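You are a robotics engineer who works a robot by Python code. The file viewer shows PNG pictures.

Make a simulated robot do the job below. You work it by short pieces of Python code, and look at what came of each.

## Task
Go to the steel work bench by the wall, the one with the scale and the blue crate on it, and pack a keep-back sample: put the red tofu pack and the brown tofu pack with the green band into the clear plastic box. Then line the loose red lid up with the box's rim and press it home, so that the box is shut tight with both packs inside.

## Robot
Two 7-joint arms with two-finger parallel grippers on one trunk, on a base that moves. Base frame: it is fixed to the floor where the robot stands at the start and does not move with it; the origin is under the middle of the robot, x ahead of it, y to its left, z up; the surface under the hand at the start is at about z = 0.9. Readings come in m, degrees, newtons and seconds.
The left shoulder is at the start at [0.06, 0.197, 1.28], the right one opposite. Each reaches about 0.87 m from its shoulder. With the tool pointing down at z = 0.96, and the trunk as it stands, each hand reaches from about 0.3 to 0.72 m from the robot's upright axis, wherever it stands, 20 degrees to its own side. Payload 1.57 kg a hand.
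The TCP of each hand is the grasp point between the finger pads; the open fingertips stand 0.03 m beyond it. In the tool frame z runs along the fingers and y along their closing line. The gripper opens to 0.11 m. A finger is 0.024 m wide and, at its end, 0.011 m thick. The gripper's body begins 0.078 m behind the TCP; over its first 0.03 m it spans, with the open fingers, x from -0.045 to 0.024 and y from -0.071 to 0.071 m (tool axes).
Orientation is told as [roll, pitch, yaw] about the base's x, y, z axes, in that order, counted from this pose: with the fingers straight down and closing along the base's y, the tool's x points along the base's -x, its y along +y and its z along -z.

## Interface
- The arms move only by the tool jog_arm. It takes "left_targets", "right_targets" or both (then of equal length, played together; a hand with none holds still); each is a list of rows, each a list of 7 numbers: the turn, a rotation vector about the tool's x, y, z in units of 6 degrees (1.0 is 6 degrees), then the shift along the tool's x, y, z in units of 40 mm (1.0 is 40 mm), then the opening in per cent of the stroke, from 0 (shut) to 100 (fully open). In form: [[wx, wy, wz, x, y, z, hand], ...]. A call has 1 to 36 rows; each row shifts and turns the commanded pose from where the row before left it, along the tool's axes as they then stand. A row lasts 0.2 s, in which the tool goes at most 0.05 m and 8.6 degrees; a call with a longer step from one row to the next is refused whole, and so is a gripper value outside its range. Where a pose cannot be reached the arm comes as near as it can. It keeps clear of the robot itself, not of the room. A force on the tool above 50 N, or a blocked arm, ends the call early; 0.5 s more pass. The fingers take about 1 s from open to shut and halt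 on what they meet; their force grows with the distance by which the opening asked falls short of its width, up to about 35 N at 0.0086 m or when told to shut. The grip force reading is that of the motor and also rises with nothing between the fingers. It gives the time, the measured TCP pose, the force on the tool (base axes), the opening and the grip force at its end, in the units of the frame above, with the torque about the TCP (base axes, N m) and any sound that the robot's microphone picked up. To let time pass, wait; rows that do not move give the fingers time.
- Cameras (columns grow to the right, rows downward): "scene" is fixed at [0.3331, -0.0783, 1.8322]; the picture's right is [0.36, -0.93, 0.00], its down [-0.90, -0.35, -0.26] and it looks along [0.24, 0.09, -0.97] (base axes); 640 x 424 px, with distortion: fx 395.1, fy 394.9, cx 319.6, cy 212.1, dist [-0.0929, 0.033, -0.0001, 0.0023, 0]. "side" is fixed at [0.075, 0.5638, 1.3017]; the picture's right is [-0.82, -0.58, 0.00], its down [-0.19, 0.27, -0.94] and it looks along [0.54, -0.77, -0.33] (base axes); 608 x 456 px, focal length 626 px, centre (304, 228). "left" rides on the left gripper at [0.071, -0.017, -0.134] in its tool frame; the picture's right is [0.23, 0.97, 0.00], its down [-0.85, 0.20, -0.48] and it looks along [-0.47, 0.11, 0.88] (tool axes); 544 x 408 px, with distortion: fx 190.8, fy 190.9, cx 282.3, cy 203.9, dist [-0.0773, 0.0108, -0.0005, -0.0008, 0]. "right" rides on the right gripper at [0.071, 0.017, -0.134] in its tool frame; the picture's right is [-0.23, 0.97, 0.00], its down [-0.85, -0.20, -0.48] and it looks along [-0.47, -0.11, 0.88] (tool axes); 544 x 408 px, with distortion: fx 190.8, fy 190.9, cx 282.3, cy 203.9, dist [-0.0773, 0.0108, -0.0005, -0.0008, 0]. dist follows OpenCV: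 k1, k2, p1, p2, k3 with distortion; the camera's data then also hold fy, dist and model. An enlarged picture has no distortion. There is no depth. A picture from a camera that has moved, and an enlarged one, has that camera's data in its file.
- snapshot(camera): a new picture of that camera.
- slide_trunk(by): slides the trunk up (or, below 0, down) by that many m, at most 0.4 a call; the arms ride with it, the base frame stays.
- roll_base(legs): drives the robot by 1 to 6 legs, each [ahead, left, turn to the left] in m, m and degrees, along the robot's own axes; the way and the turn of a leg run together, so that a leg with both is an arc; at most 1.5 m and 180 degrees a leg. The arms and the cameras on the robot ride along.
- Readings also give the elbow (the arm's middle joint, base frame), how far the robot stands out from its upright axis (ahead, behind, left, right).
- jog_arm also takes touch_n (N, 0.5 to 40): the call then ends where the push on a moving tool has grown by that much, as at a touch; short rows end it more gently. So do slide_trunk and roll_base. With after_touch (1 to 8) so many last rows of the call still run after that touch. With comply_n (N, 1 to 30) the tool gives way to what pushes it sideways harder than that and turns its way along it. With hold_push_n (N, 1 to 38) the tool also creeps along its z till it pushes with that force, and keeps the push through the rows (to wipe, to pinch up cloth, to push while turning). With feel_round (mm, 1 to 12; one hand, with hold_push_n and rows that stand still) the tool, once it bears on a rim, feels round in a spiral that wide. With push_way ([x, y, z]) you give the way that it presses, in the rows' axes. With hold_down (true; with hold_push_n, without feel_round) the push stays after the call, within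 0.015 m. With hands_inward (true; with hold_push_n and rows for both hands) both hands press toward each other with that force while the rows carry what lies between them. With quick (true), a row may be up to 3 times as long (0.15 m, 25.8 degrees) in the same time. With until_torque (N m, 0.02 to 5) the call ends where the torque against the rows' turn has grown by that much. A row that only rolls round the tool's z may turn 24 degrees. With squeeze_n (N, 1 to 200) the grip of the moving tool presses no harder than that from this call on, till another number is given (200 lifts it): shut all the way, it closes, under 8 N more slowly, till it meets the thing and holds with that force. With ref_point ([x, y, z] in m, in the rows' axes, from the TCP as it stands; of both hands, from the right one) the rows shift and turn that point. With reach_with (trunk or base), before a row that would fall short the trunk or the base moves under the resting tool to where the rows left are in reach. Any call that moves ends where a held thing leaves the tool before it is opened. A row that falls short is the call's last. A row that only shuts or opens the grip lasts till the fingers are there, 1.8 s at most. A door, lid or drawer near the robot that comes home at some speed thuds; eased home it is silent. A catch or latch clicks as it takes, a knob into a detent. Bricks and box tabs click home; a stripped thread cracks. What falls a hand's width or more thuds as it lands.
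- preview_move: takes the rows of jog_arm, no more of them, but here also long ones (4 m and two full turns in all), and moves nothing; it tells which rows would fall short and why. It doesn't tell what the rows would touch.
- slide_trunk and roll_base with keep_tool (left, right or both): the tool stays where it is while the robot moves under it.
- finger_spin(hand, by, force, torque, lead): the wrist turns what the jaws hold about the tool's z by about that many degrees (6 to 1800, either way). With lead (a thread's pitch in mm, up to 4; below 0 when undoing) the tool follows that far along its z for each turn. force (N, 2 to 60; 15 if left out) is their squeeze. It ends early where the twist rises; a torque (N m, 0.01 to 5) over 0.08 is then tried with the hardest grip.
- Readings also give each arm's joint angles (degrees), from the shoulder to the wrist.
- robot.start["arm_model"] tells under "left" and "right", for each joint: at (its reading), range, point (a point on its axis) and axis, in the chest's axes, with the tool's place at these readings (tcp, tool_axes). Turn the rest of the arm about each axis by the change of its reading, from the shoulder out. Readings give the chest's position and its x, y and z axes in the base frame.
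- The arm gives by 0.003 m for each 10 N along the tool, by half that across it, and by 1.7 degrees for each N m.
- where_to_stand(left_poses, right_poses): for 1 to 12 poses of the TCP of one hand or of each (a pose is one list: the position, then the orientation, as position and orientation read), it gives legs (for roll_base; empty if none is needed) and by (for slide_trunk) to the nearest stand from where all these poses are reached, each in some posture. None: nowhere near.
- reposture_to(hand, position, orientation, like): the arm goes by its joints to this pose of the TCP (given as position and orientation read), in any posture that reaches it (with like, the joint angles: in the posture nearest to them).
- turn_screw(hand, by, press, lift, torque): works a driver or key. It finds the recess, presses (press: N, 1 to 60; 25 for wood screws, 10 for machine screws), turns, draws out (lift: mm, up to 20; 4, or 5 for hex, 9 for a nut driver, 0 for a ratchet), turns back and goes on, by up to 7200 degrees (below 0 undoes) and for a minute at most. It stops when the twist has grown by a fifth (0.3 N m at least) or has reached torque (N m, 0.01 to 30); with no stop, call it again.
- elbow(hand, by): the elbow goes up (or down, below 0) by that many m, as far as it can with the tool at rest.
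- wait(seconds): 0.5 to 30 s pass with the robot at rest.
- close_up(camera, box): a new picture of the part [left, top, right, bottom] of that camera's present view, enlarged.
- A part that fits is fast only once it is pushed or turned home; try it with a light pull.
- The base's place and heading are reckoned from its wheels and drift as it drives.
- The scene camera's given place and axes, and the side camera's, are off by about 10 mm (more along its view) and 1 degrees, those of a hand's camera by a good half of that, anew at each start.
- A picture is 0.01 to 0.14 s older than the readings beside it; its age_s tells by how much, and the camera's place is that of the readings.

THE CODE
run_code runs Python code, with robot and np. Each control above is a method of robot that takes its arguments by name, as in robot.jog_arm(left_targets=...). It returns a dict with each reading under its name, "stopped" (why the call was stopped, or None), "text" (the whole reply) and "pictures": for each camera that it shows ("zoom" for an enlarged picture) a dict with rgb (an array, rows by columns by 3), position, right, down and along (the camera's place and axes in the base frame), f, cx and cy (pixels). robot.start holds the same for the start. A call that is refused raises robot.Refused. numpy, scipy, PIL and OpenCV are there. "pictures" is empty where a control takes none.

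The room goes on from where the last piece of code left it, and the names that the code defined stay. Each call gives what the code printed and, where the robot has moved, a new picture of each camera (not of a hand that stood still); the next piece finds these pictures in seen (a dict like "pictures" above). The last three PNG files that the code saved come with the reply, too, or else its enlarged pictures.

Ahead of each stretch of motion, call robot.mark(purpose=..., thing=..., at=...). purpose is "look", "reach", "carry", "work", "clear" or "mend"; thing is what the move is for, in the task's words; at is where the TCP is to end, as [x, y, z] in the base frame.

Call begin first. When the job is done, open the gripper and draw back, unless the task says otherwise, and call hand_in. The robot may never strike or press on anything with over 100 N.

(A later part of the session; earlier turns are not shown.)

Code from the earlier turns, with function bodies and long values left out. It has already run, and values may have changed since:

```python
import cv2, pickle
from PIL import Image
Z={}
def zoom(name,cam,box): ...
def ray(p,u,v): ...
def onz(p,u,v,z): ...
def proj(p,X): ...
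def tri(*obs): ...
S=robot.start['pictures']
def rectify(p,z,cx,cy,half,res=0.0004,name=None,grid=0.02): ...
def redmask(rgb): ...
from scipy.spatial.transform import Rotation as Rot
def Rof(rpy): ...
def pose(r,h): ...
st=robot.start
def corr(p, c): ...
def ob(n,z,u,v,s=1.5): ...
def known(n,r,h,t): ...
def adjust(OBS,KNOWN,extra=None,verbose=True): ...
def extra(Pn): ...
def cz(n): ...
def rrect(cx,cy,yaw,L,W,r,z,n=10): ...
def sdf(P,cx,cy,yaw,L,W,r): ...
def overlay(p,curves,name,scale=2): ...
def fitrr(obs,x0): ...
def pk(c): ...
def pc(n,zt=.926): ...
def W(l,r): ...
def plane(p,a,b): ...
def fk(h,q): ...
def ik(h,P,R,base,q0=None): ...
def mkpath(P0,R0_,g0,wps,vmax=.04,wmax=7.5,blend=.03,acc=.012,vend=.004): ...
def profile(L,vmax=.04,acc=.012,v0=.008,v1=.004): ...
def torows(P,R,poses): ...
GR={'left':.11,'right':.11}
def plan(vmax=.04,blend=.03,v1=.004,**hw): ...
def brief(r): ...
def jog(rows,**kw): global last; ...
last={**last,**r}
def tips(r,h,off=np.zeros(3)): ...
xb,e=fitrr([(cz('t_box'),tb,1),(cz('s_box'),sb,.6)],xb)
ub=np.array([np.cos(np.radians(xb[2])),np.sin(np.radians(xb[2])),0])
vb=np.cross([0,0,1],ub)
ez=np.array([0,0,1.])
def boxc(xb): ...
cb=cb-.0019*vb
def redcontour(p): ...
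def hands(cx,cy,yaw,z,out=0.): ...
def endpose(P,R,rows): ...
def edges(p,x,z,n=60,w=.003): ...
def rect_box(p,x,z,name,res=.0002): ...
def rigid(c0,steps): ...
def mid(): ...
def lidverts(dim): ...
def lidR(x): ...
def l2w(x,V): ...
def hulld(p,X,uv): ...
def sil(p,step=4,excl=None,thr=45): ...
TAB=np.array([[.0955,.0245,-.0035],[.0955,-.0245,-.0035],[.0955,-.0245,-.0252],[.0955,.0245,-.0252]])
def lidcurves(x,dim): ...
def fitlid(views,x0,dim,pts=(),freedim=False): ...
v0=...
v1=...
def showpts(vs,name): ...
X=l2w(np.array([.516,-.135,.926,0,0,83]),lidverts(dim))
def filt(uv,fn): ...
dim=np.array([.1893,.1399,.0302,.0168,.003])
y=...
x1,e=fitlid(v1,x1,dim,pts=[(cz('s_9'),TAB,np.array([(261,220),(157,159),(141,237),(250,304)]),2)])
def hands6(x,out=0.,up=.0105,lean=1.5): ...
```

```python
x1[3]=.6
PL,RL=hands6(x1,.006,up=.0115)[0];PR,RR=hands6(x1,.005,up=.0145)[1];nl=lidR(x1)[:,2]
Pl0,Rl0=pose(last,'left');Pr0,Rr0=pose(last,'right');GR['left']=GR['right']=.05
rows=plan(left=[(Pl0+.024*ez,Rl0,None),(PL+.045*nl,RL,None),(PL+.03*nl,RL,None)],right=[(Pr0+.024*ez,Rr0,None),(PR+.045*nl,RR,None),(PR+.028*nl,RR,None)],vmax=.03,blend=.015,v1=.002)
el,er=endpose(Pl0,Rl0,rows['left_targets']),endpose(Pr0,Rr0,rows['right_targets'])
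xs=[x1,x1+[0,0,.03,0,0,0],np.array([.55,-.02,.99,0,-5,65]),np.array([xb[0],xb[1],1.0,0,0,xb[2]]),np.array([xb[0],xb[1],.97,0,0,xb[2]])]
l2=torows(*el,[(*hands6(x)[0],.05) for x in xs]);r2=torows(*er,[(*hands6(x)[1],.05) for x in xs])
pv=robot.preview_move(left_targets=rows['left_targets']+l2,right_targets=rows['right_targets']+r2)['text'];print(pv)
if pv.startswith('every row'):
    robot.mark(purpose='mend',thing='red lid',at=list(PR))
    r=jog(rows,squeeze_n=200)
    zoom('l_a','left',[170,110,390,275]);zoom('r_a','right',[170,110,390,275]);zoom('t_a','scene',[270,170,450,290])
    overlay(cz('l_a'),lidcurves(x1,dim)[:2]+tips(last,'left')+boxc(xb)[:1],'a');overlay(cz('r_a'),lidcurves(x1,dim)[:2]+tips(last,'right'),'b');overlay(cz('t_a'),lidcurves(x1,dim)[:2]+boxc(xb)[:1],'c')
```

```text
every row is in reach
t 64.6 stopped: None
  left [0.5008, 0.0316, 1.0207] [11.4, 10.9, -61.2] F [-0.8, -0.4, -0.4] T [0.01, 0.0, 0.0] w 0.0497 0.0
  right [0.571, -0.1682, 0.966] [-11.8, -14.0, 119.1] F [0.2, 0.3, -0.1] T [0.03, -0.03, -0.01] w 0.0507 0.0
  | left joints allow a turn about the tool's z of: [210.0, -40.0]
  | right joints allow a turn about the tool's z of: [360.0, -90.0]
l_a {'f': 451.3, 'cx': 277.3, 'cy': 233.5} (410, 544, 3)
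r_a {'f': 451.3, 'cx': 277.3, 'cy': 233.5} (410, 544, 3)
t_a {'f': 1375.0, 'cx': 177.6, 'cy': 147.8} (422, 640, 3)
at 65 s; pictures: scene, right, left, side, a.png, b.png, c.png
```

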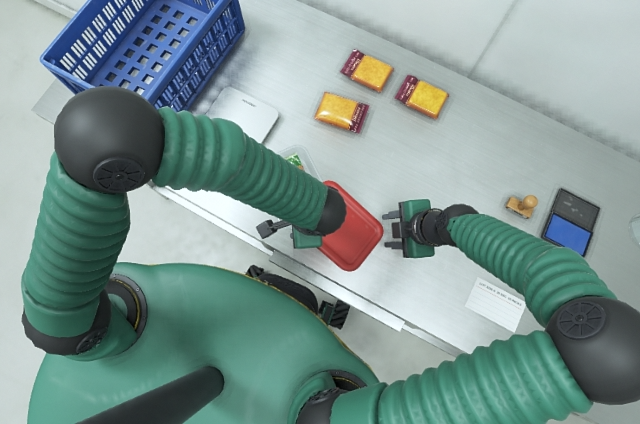

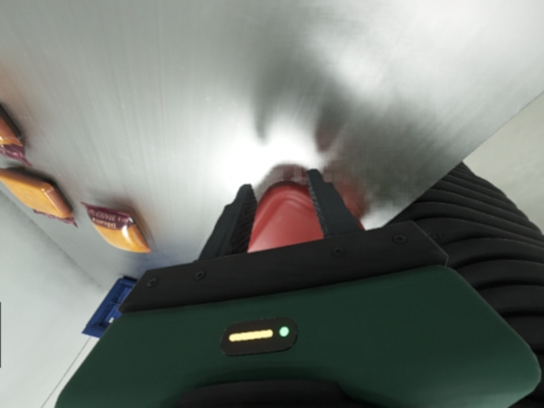

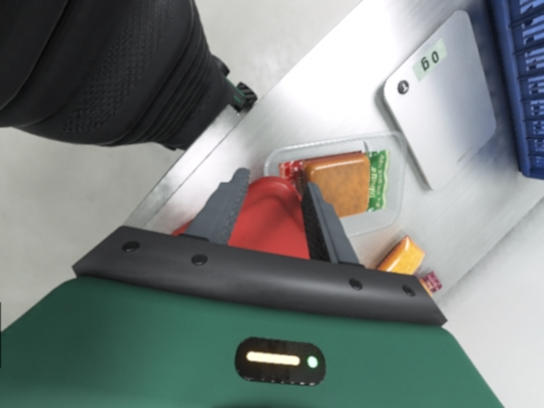

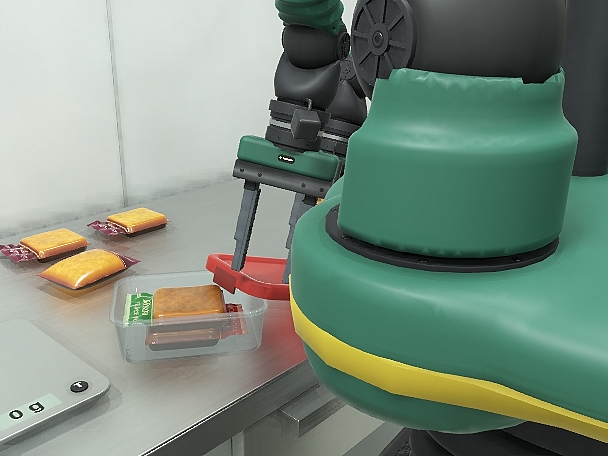

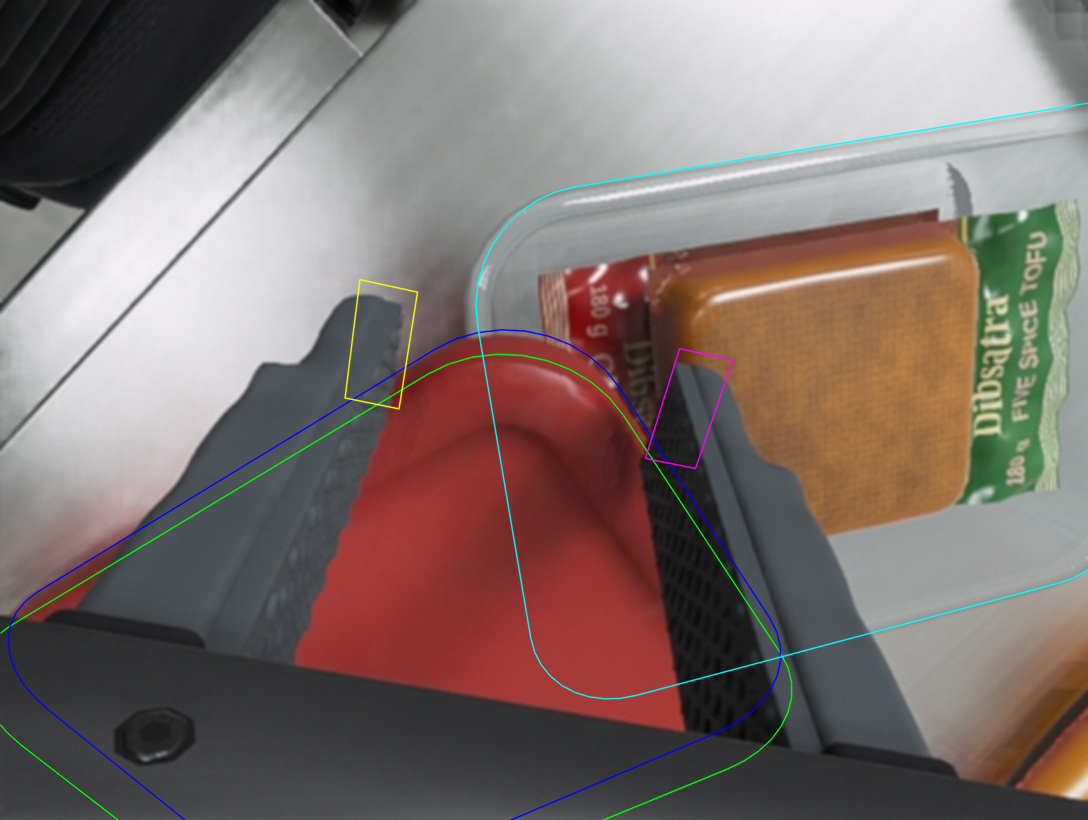

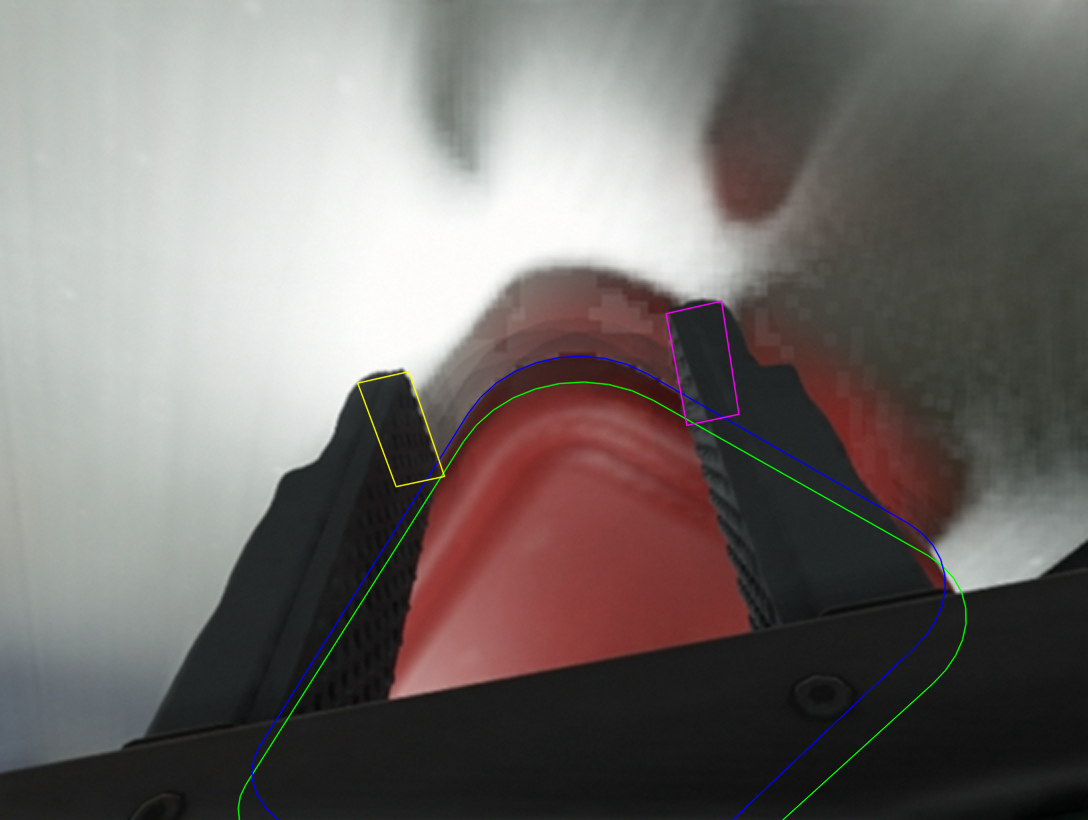

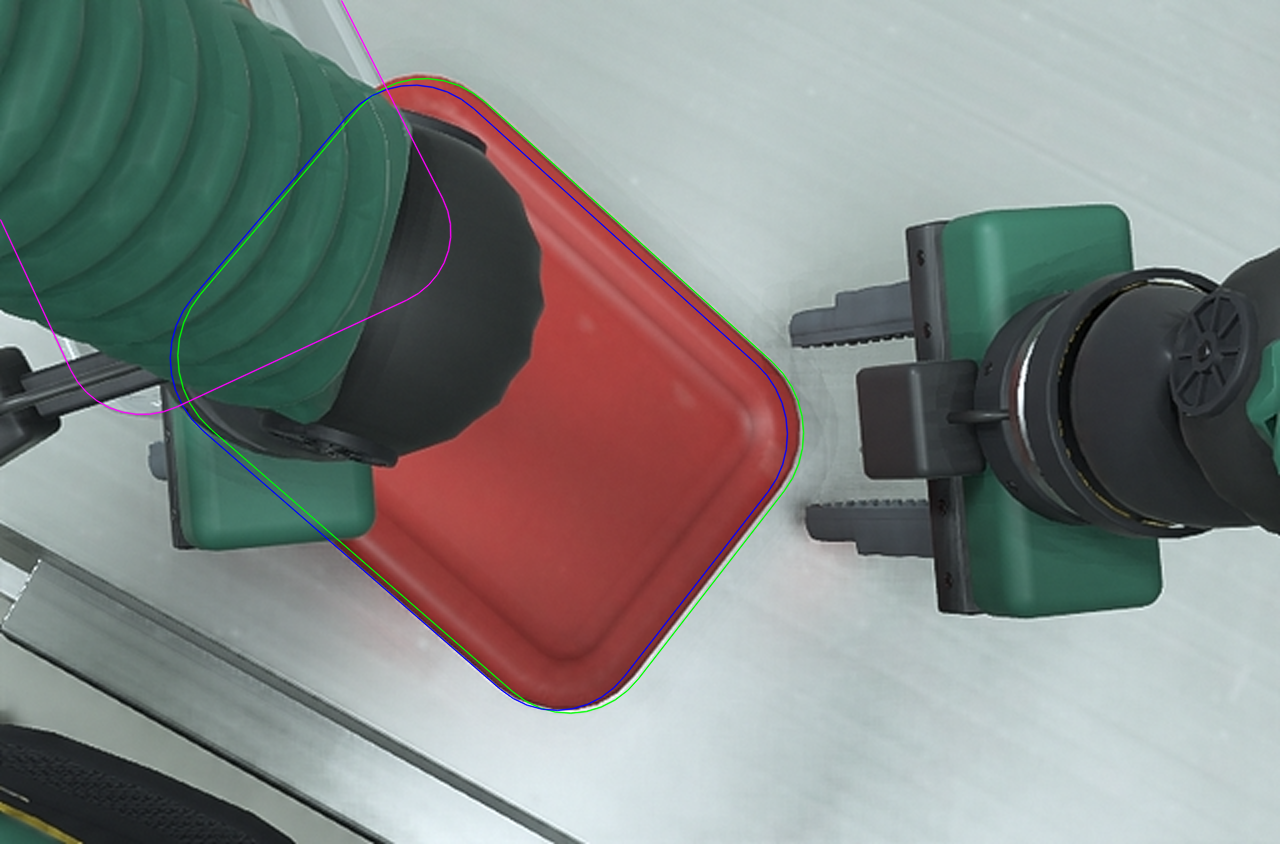

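```python
CT={}
for h in('left','right'):
    Ts=[]
    p=S[h];P,R=pose(st,h);M=np.stack([p['right'],p['down'],p['along']],1)
    print(h,R.T@(p['position']-P))
    sg=-1 if h=='left' else 1
    CT[h]=(np.array([.071,sg*.017,-.134]),R.T@M)
def settled(h):
    p=robot.snapshot(camera=h)['pictures'][h];M=np.stack([p['right'],p['down'],p['along']],1)
    R=Rot.from_matrix(M@CT[h][1].T).as_matrix();return p['position']-R@CT[h][0],R
for h in('left','right'):
    P,R=settled(h);print(h,P,pose(last,h)[0],np.degrees(Rot.from_matrix(R@pose(last,h)[1].T).as_rotvec()))
for n,h in(('r_3','right'),('l_7','left'),('l_8','left'),('r_8','right'),('l_2','left')):
    p=Z[n];print(n,p['position'])
v2=[(cz('t_a'),filt(sil(cz('t_a')),lambda u,v:True),1),v1[0],v1[2]]
x2,e=fitlid(v2,x1,dim,pts=[(cz('s_9'),TAB,np.array([(261,220),(157,159),(141,237),(250,304)]),2)]);print(x2,e)
```

```text
left [ 0.0726 -0.0156 -0.1335]
right [ 0.0706  0.0167 -0.1353]
left [0.501  0.0311 1.0215] [0.5008 0.0316 1.0207] [0.0244 0.1044 0.0736]
right [ 0.572  -0.1695  0.967 ] [ 0.571  -0.1682  0.966 ] [-0.0907 -0.2755 -0.0789]
r_3 [ 0.6457 -0.1933  1.112 ]
l_7 [0.4074 0.0067 1.0708]
l_8 [0.577  0.2262 1.141 ]
r_8 [ 0.5628 -0.0696  1.1454]
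l_2 [0.6274 0.2595 1.2737]
[  0.5396  -0.0547   0.954    0.9382 -16.3372  72.7989] 0.5518897264157088
at 65 s; pictures: none, as the robot has not moved
```

```python
x1=(x1+x2)/2;x1[3]=.6
PL,RL=hands6(x1,.0055,up=.011)[0];PR,RR=hands6(x1,.005,up=.014)[1]
rows=plan(left=[(PL,RL,None)],right=[(PR,RR,None)],vmax=.005,v1=.002)
r=jog(rows,touch_n=5)
print(PL,PR)
zoom('l_7','left',[200,140,360,260]);zoom('r_7','right',[200,140,360,260]);zoom('t_a','scene',[270,170,450,290]);zoom('s_9','side',[185,235,305,325])
Image.fromarray(np.hstack([Z['l_7']['rgb'],Z['r_7']['rgb']])).save('a.png')
```

```text
t 67.1 stopped: None
  left [0.5037, 0.0421, 0.9892] [11.2, 10.5, -61.3] F [-0.5, -0.1, 0.5] T [0.04, 0.01, 0.02] w 0.0497 0.1
  right [0.5746, -0.1587, 0.9406] [-11.8, -13.6, 119.5] F [0.1, -0.2, -0.2] T [-0.01, -0.02, 0.0] w 0.0507 0.0
  | left joints allow a turn about the tool's z of: [210.0, -30.0]
  | right joints allow a turn about the tool's z of: [360.0, -100.0]
[0.5034 0.0423 0.9902] [ 0.5735 -0.1591  0.941 ]
l_7 {'f': 634.5, 'cx': 279.7, 'cy': 217.9} (410, 544, 3)
r_7 {'f': 634.5, 'cx': 279.7, 'cy': 217.9} (410, 544, 3)
t_a {'f': 1375.0, 'cx': 177.6, 'cy': 147.8} (422, 640, 3)
s_9 {'f': 3173.9, 'cx': 602.9, 'cy': -35.5} (456, 608, 3)
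at 67 s; pictures: scene, right, left, side, t_a.png, s_9.png, a.png
```

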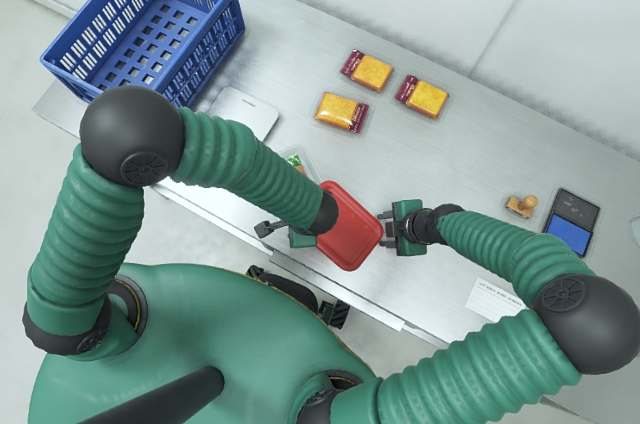

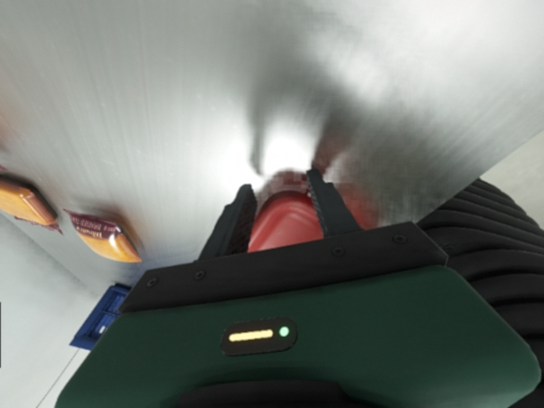

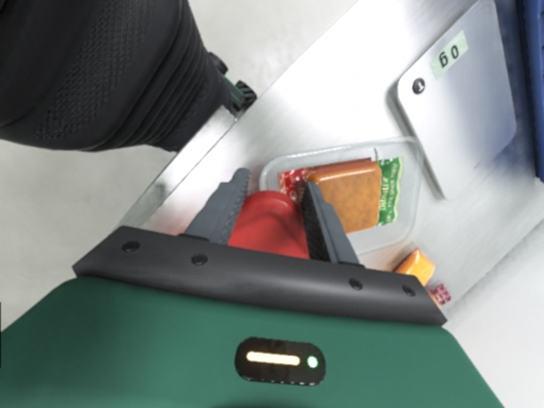

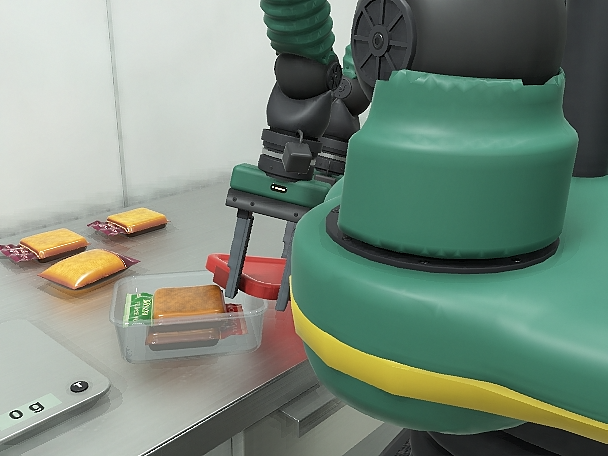

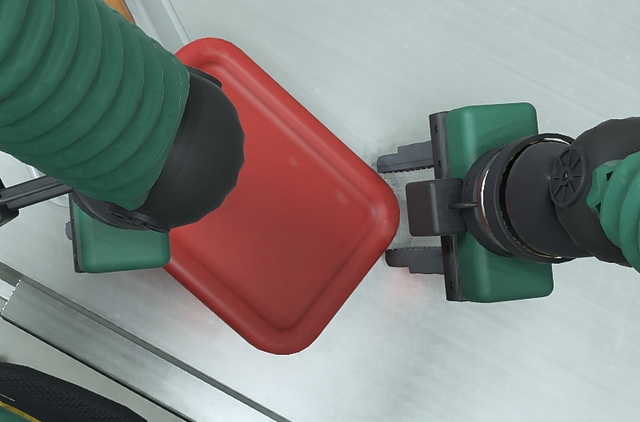

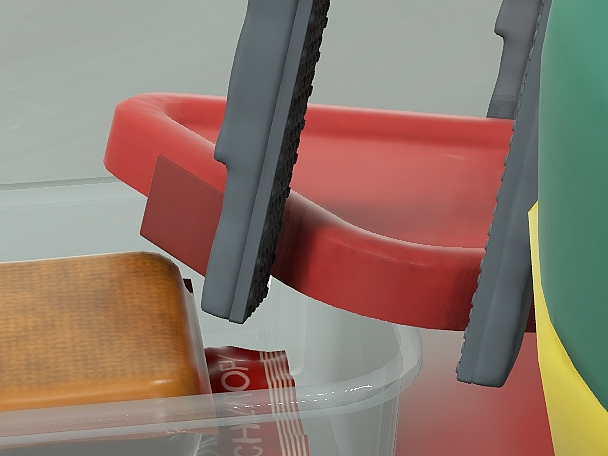

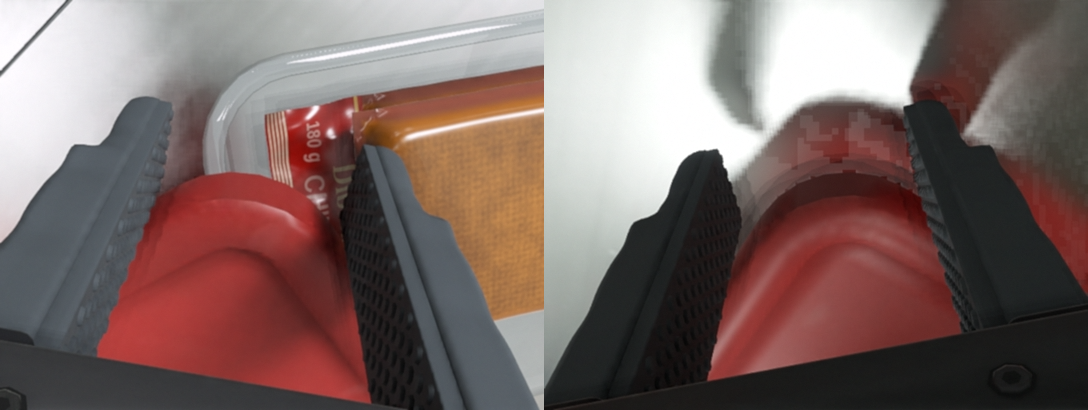

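```python
g=.05/.0011;still=[[0,0,0,0,0,0,g]]
r=jog({'left_targets':still*4,'right_targets':still*4},hold_push_n=7,hands_inward=True)
r=jog({'left_targets':still*5,'right_targets':still*5},hold_push_n=22,hands_inward=True)
zoom('l_7','left',[200,140,360,260]);zoom('r_7','right',[200,140,360,260]);zoom('t_a','scene',[270,170,450,290]);zoom('s_9','side',[185,235,305,325])
Image.fromarray(np.hstack([Z['l_7']['rgb'],Z['r_7']['rgb']])).save('a.png')
```

```text
t 68.2 stopped: None
  left [0.5056, 0.038, 0.9882] [11.4, 11.1, -60.9] F [-1.8, 6.5, 3.0] T [0.17, -0.02, 0.06] w 0.0501 1.6
  right [0.5736, -0.1563, 0.9432] [-11.7, -13.0, 119.7] F [0.7, -6.2, -1.8] T [-0.2, -0.1, 0.2] w 0.0511 0.8
  | left joints allow a turn about the tool's z of: [210.0, -30.0]
  | right joints allow a turn about the tool's z of: [360.0, -100.0]
t 69.4 stopped: None
  left [0.5073, 0.0375, 0.9873] [11.9, 11.7, -60.3] F [-3.6, 20.6, 7.2] T [0.23, 0.02, 0.19] w 0.0513 5.1
  right [0.5719, -0.1545, 0.9431] [-11.5, -12.2, 120.3] F [3.2, -20.9, -6.5] T [-0.47, -0.2, 0.49] w 0.0521 3.9
  | left joints allow a turn about the tool's z of: [210.0, -30.0]
  | right joints allow a turn about the tool's z of: [360.0, -100.0]
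l_7 {'f': 634.5, 'cx': 279.7, 'cy': 217.9} (410, 544, 3)
r_7 {'f': 634.5, 'cx': 279.7, 'cy': 217.9} (410, 544, 3)
t_a {'f': 1375.0, 'cx': 177.6, 'cy': 147.8} (422, 640, 3)
s_9 {'f': 3173.9, 'cx': 602.9, 'cy': -35.5} (456, 608, 3)
at 69 s; pictures: scene, right, left, side, t_a.png, s_9.png, a.png
```

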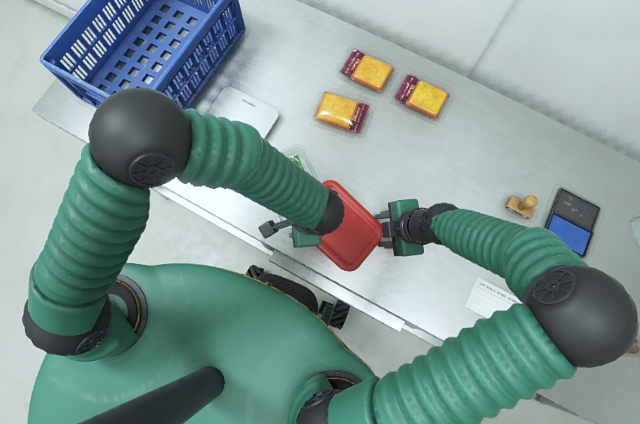

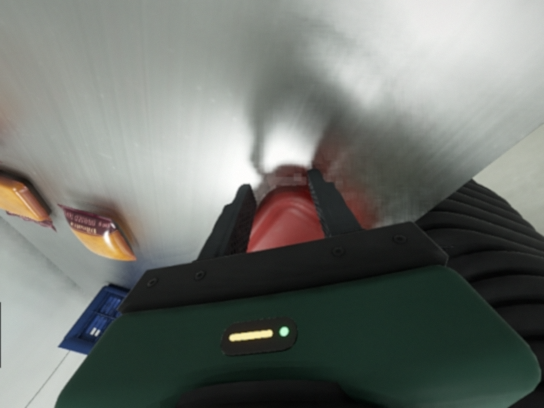

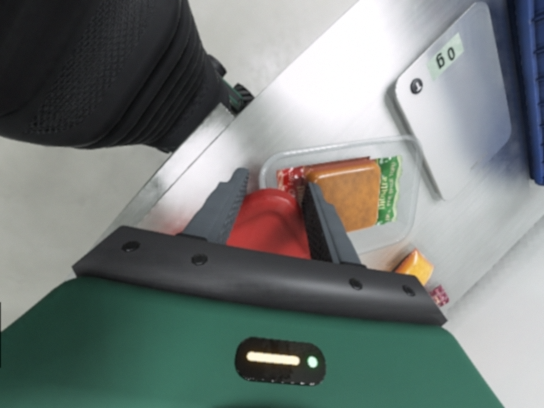

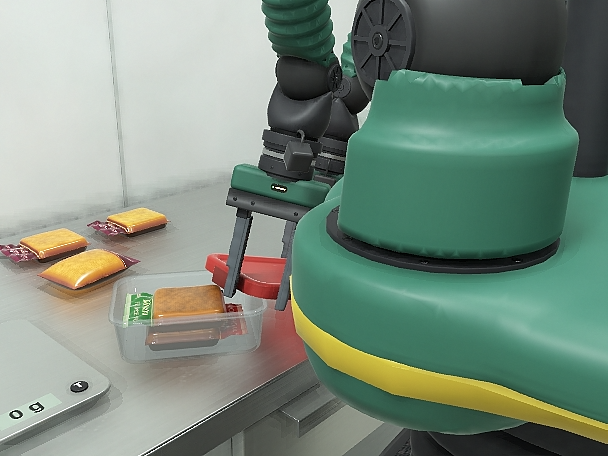

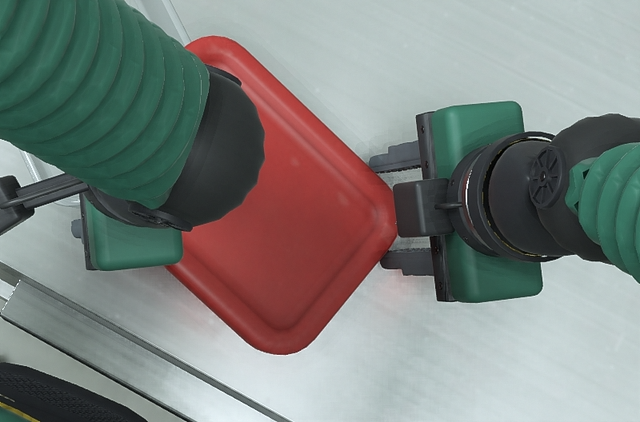

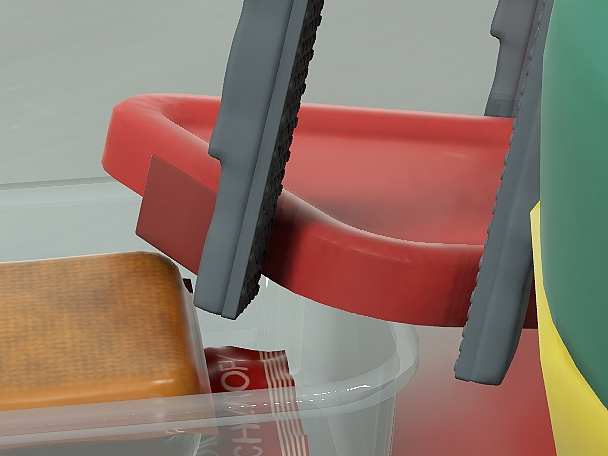

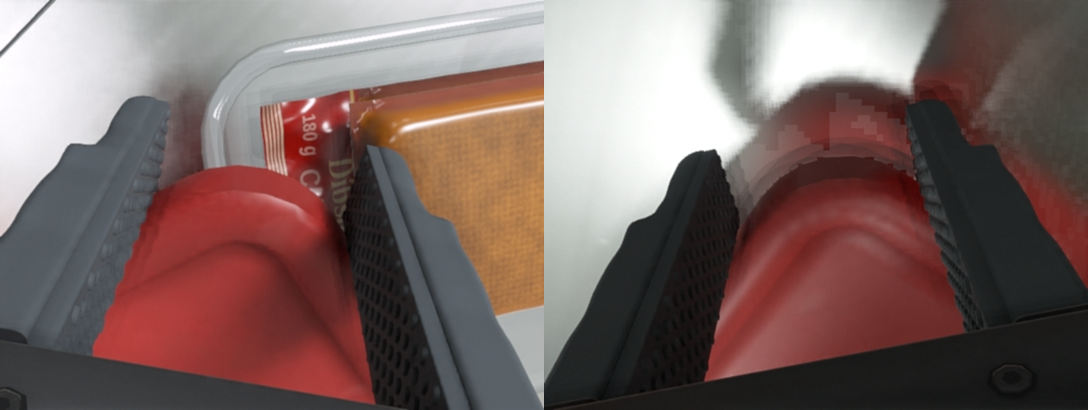

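```python
c0=x1[:3].copy();Q0=lidR(x1);Q1=Rot.from_euler('z',x1[5],degrees=True).as_matrix()
rv=np.degrees(Rot.from_matrix(Q1@Q0.T).as_rotvec())
fr=profile(.075,vmax=.005,acc=.0015,v0=.0015,v1=.001)
steps=[([0,0,(1.0-c0[2])*min(1,f*1.0)],rv*np.clip((f-.08)/.92,0,1)) for f in fr]
rows=rigid(c0,steps);print(len(steps),robot.preview_move(**rows)['text'])
robot.mark(purpose='carry',thing='red lid',at=list(hands(*xb[:3],.985)[1][0]))
r=jog(rows,hold_push_n=22,hands_inward=True)
zoom('l_7','left',[200,140,360,260]);zoom('r_7','right',[200,140,360,260]);zoom('t_b','scene',[270,160,450,280]);zoom('s_b','side',[95,205,315,370])
Image.fromarray(np.hstack([Z['l_7']['rgb'],Z['r_7']['rgb']])).save('a.png')
```

```text
19 every row is in reach
t 73.8 stopped: None
  left [0.5094, 0.0443, 1.0059] [0.2, -0.1, -61.4] F [-1.2, 24.0, 0.1] T [0.23, 0.03, 0.37] w 0.0518 6.7
  right [0.5709, -0.1519, 1.0152] [0.8, -0.6, 118.9] F [1.7, -23.2, -0.9] T [-0.49, -0.07, 0.66] w 0.0517 7.8
  | left joints allow a turn about the tool's z of: [200.0, -120.0]
  | right joints allow a turn about the tool's z of: [260.0, -110.0]
l_7 {'f': 634.5, 'cx': 279.7, 'cy': 217.9} (410, 544, 3)
r_7 {'f': 634.5, 'cx': 279.7, 'cy': 217.9} (410, 544, 3)
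t_b {'f': 1375.0, 'cx': 177.6, 'cy': 183.2} (422, 640, 3)
s_b {'f': 1731.2, 'cx': 577.6, 'cy': 63.6} (456, 608, 3)
at 74 s; pictures: scene, right, left, side, t_b.png, s_b.png, a.png
```

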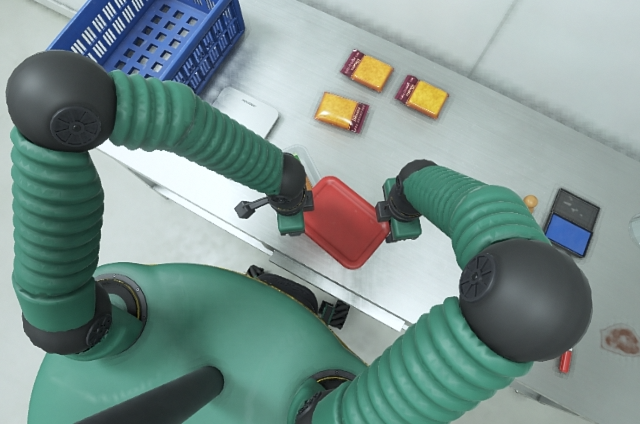

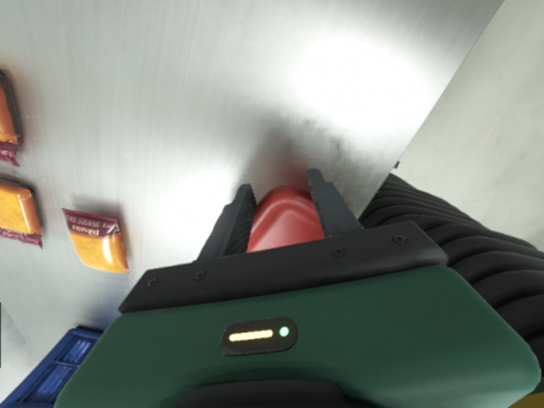

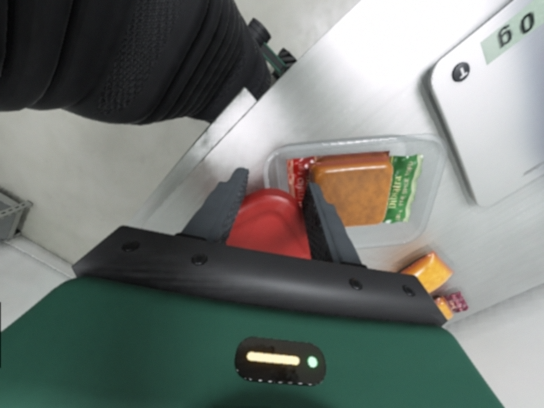

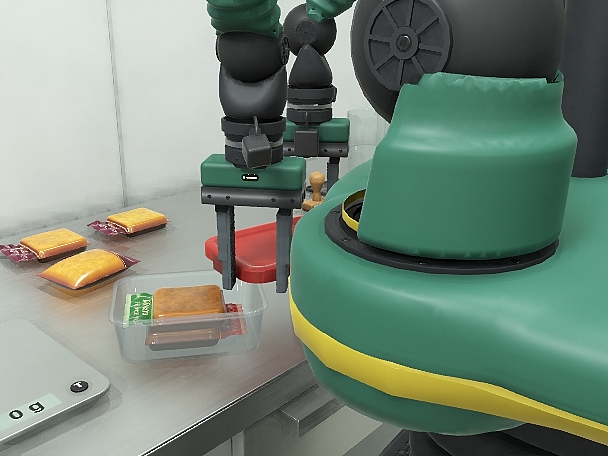

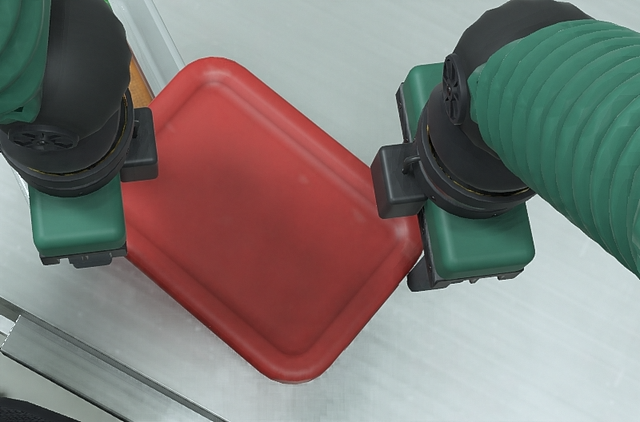

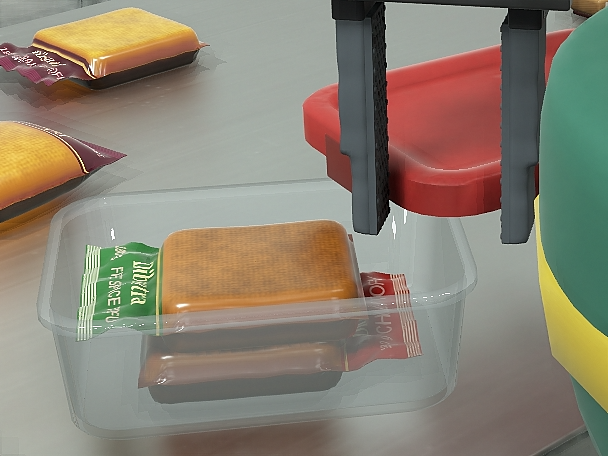

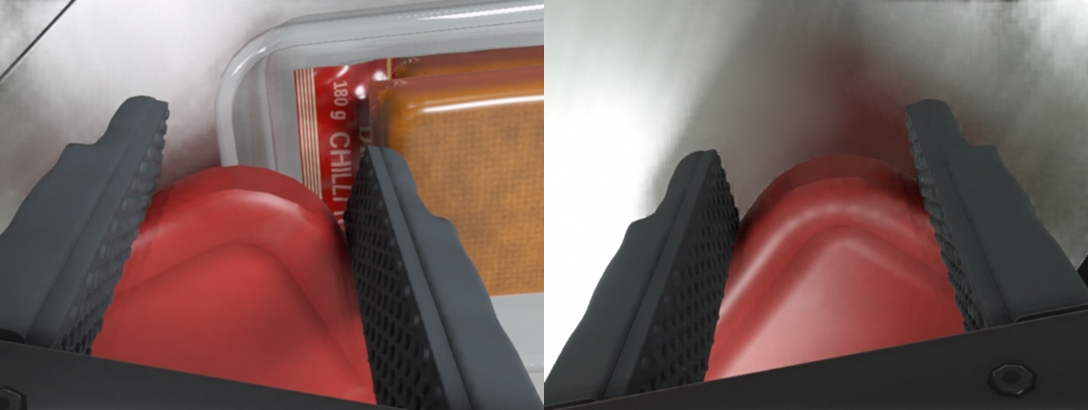

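```python
dim=np.array([.1893,.1399,.0302,.0155,.003])
zoom('s_b2','side',[195,210,305,300]);zoom('s_box4','side',[100,250,280,375]);zoom('l_b','left',[250,110,470,275])
overlay(cz('s_box4'),boxc(xb)[:1],'a');overlay(cz('l_b'),boxc(xb)[:1],'b')
xg=np.array([.54,-.054,1.0,0,1.3,73])
overlay(cz('s_b2'),lidcurves(xg,dim),'c')
```

```text
s_b2 {'f': 3173.9, 'cx': 577.6, 'cy': 91.2} (456, 608, 3)
s_box4 {'f': 2115.9, 'cx': 689.1, 'cy': -57.4} (456, 608, 3)
l_b {'f': 431.9, 'cx': 75.1, 'cy': 233.3} (410, 544, 3)
at 74 s; pictures: a.png, b.png, c.png
```

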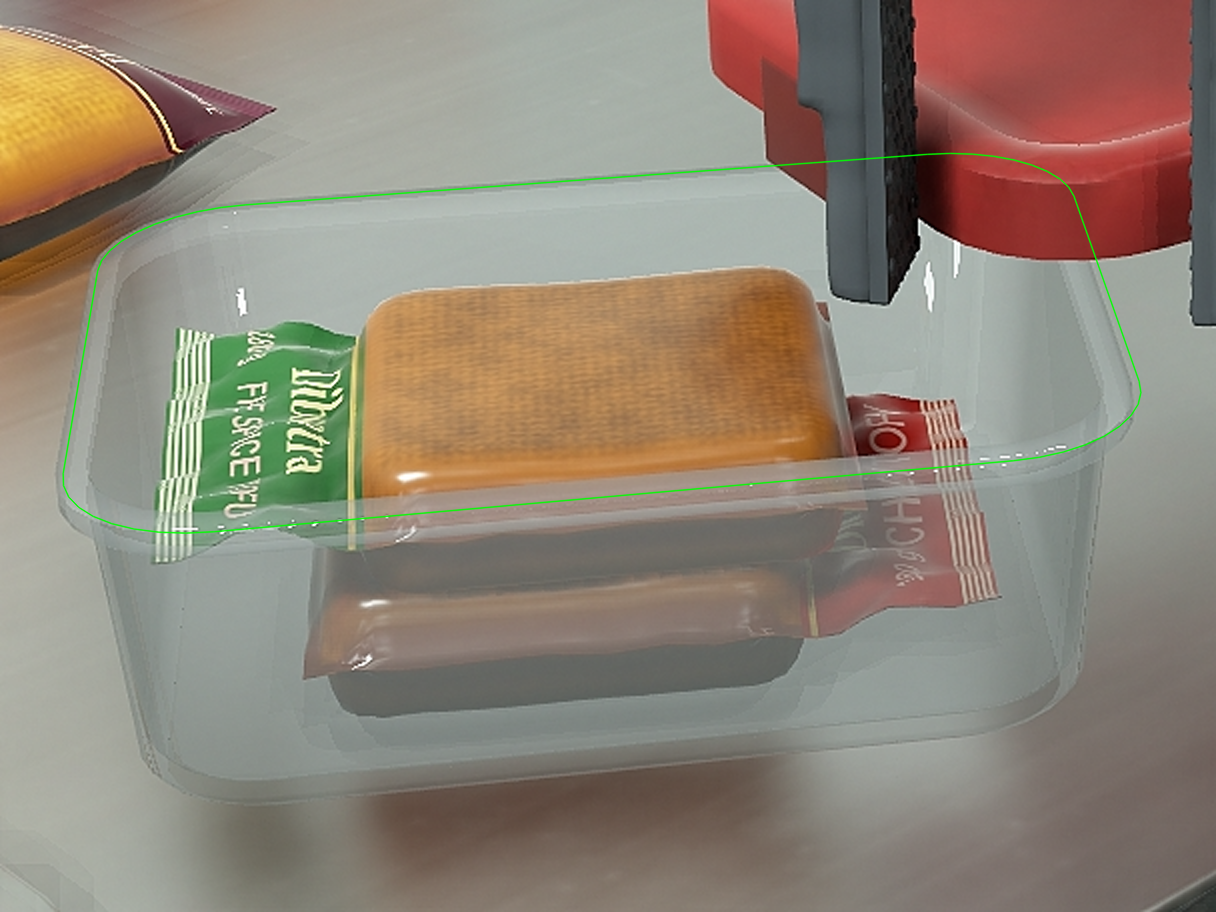

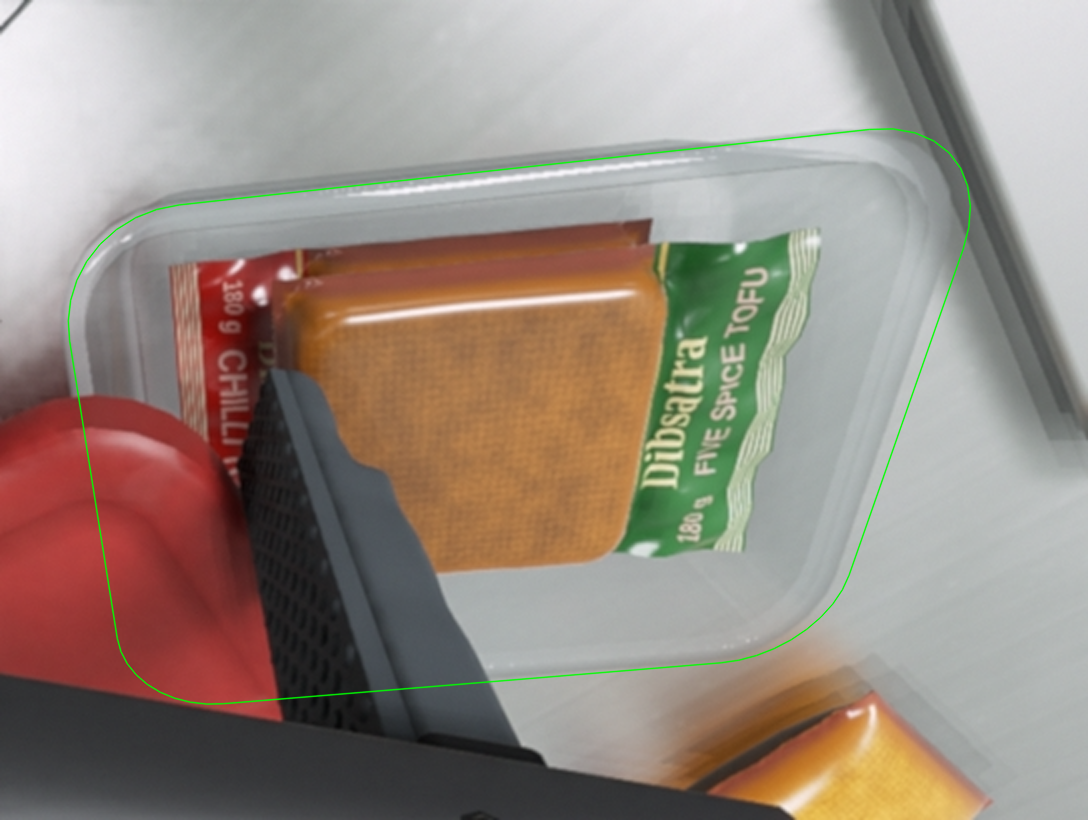

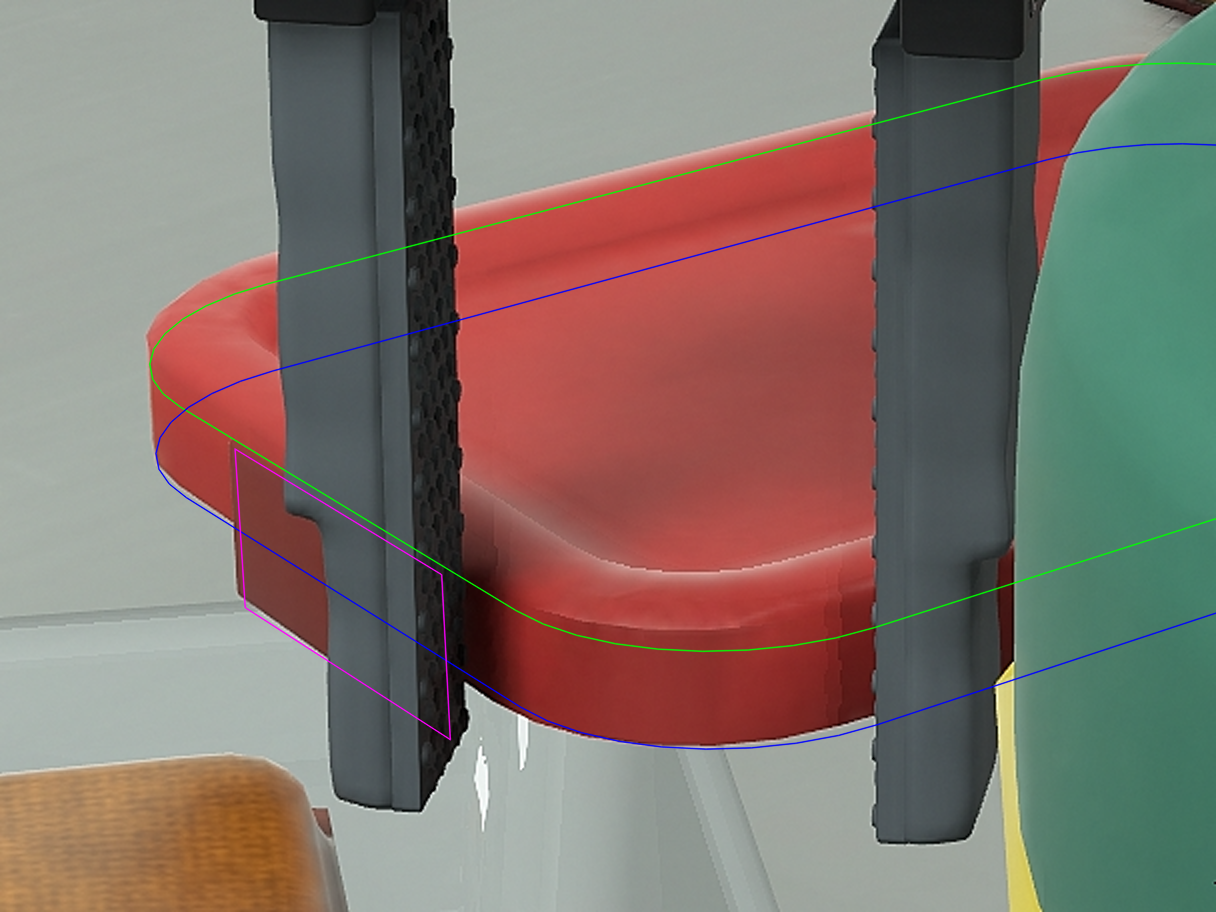

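```python
sp=np.array([(150,330),(180,297),(230,268),(275,254),(460,209),(660,161),(870,112),(1045,72),(1100,59),(1140,55),(149,380),(153,450),(175,485),(230,520),(470,686),(530,720),(620,740),(700,744),(800,734),(872,714)],float)/2-.25
tb_=sil(cz('t_b'));tb_=tb_[np.abs(hulld(cz('t_b'),l2w(xg,lidverts(dim)),tb_))<8]
x3,e=fitlid([(cz('t_b'),tb_,.6),(cz('s_b2'),sp,1.5)],xg,dim,pts=[(cz('s_b2'),TAB[1:3],np.array([(229,441),(238,594)])/2,1)]);print(x3,e)
y,e=fitlid([(cz('t_b'),tb_,.6),(cz('s_b2'),sp,1.5)],xg,dim,pts=[(cz('s_b2'),TAB[1:3],np.array([(229,441),(238,594)])/2,1)],freedim=True);print(y,e)
for h in('left','right'):
    P,R=pose(last,h);print(h,lidR(x3).T@(P-x3[:3]))
ub=np.array([np.cos(np.radians(xb[2])),np.sin(np.radians(xb[2])),0]);vb=np.cross(ez,ub)
cb=np.array([xb[0],xb[1],0])+.0009*ub;xb[:2]=cb[:2];print(xb)
```

```text
[ 0.5407 -0.0536  1.0001 -0.5361  1.0857 71.2343] 0.2201010599943731
[ 0.5404 -0.0537  0.9998 -0.2835  1.0665 70.9082  0.1891  0.1381  0.03    0.0158  0.0006] 0.11547405142525512
left [0.0825 0.0611 0.0079]
right [-0.0837 -0.0603  0.0129]
[ 0.5878  0.0789 47.3914  0.1822  0.1324  0.0256  0.9601]
at 74 s; pictures: none, as the robot has not moved
```

```python
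x3=(x3+y[:6])/2
def lidmove(xa,xb_,vmax=.007,acc=.0015,lift=0.):
    rv=np.degrees(Rot.from_matrix(lidR(xb_)@lidR(xa).T).as_rotvec());d=xb_[:3]-xa[:3]
    L=np.linalg.norm(d)+np.radians(np.linalg.norm(rv))*.05
    fr=profile(L,vmax=vmax,acc=acc,v0=acc,v1=acc*.7)
    return rigid(xa[:3],[(d*f,rv*f) for f in fr])
xt=np.array([xb[0],xb[1],.998,0,0,xb[2]])
rows=lidmove(x3,xt);print(len(rows['left_targets']),robot.preview_move(**rows)['text'])
r=jog(rows,hold_push_n=22,hands_inward=True)
zoom('l_7','left',[200,140,360,260]);zoom('r_7','right',[200,140,360,260]);zoom('t_c','scene',[235,130,365,230]);zoom('s_c','side',[95,220,285,365])
Image.fromarray(np.hstack([Z['l_7']['rgb'],Z['r_7']['rgb']])).save('a.png')
overlay(cz('t_c'),lidcurves(xt,dim)[:2]+boxc(xb)[:1],'b');overlay(cz('s_c'),lidcurves(xt,dim)+boxc(xb)[:1],'c')
```

```text
28 every row is in reach
t 79.8 stopped: None
  left [0.6022, 0.1806, 1.0048] [0.9, 0.5, -85.8] F [2.3, 22.0, -0.7] T [0.25, 0.04, -0.12] w 0.0519 7.7
  right [0.5759, -0.0235, 1.0129] [0.4, -1.1, 94.2] F [-2.8, -22.0, 0.1] T [-0.55, 0.0, 0.03] w 0.0517 7.8
  | left joints allow a turn about the tool's z of: [150.0, -270.0]
  | right joints allow a turn about the tool's z of: [140.0, -150.0]
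l_7 {'f': 634.5, 'cx': 279.7, 'cy': 217.9} (410, 544, 3)
r_7 {'f': 634.5, 'cx': 279.7, 'cy': 217.9} (410, 544, 3)
t_c {'f': 1654.0, 'cx': 403.4, 'cy': 346.8} (422, 640, 3)
s_c {'f': 1970.0, 'cx': 662.5, 'cy': 25.2} (456, 608, 3)
at 80 s; pictures: scene, right, left, side, a.png, b.png, c.png
```

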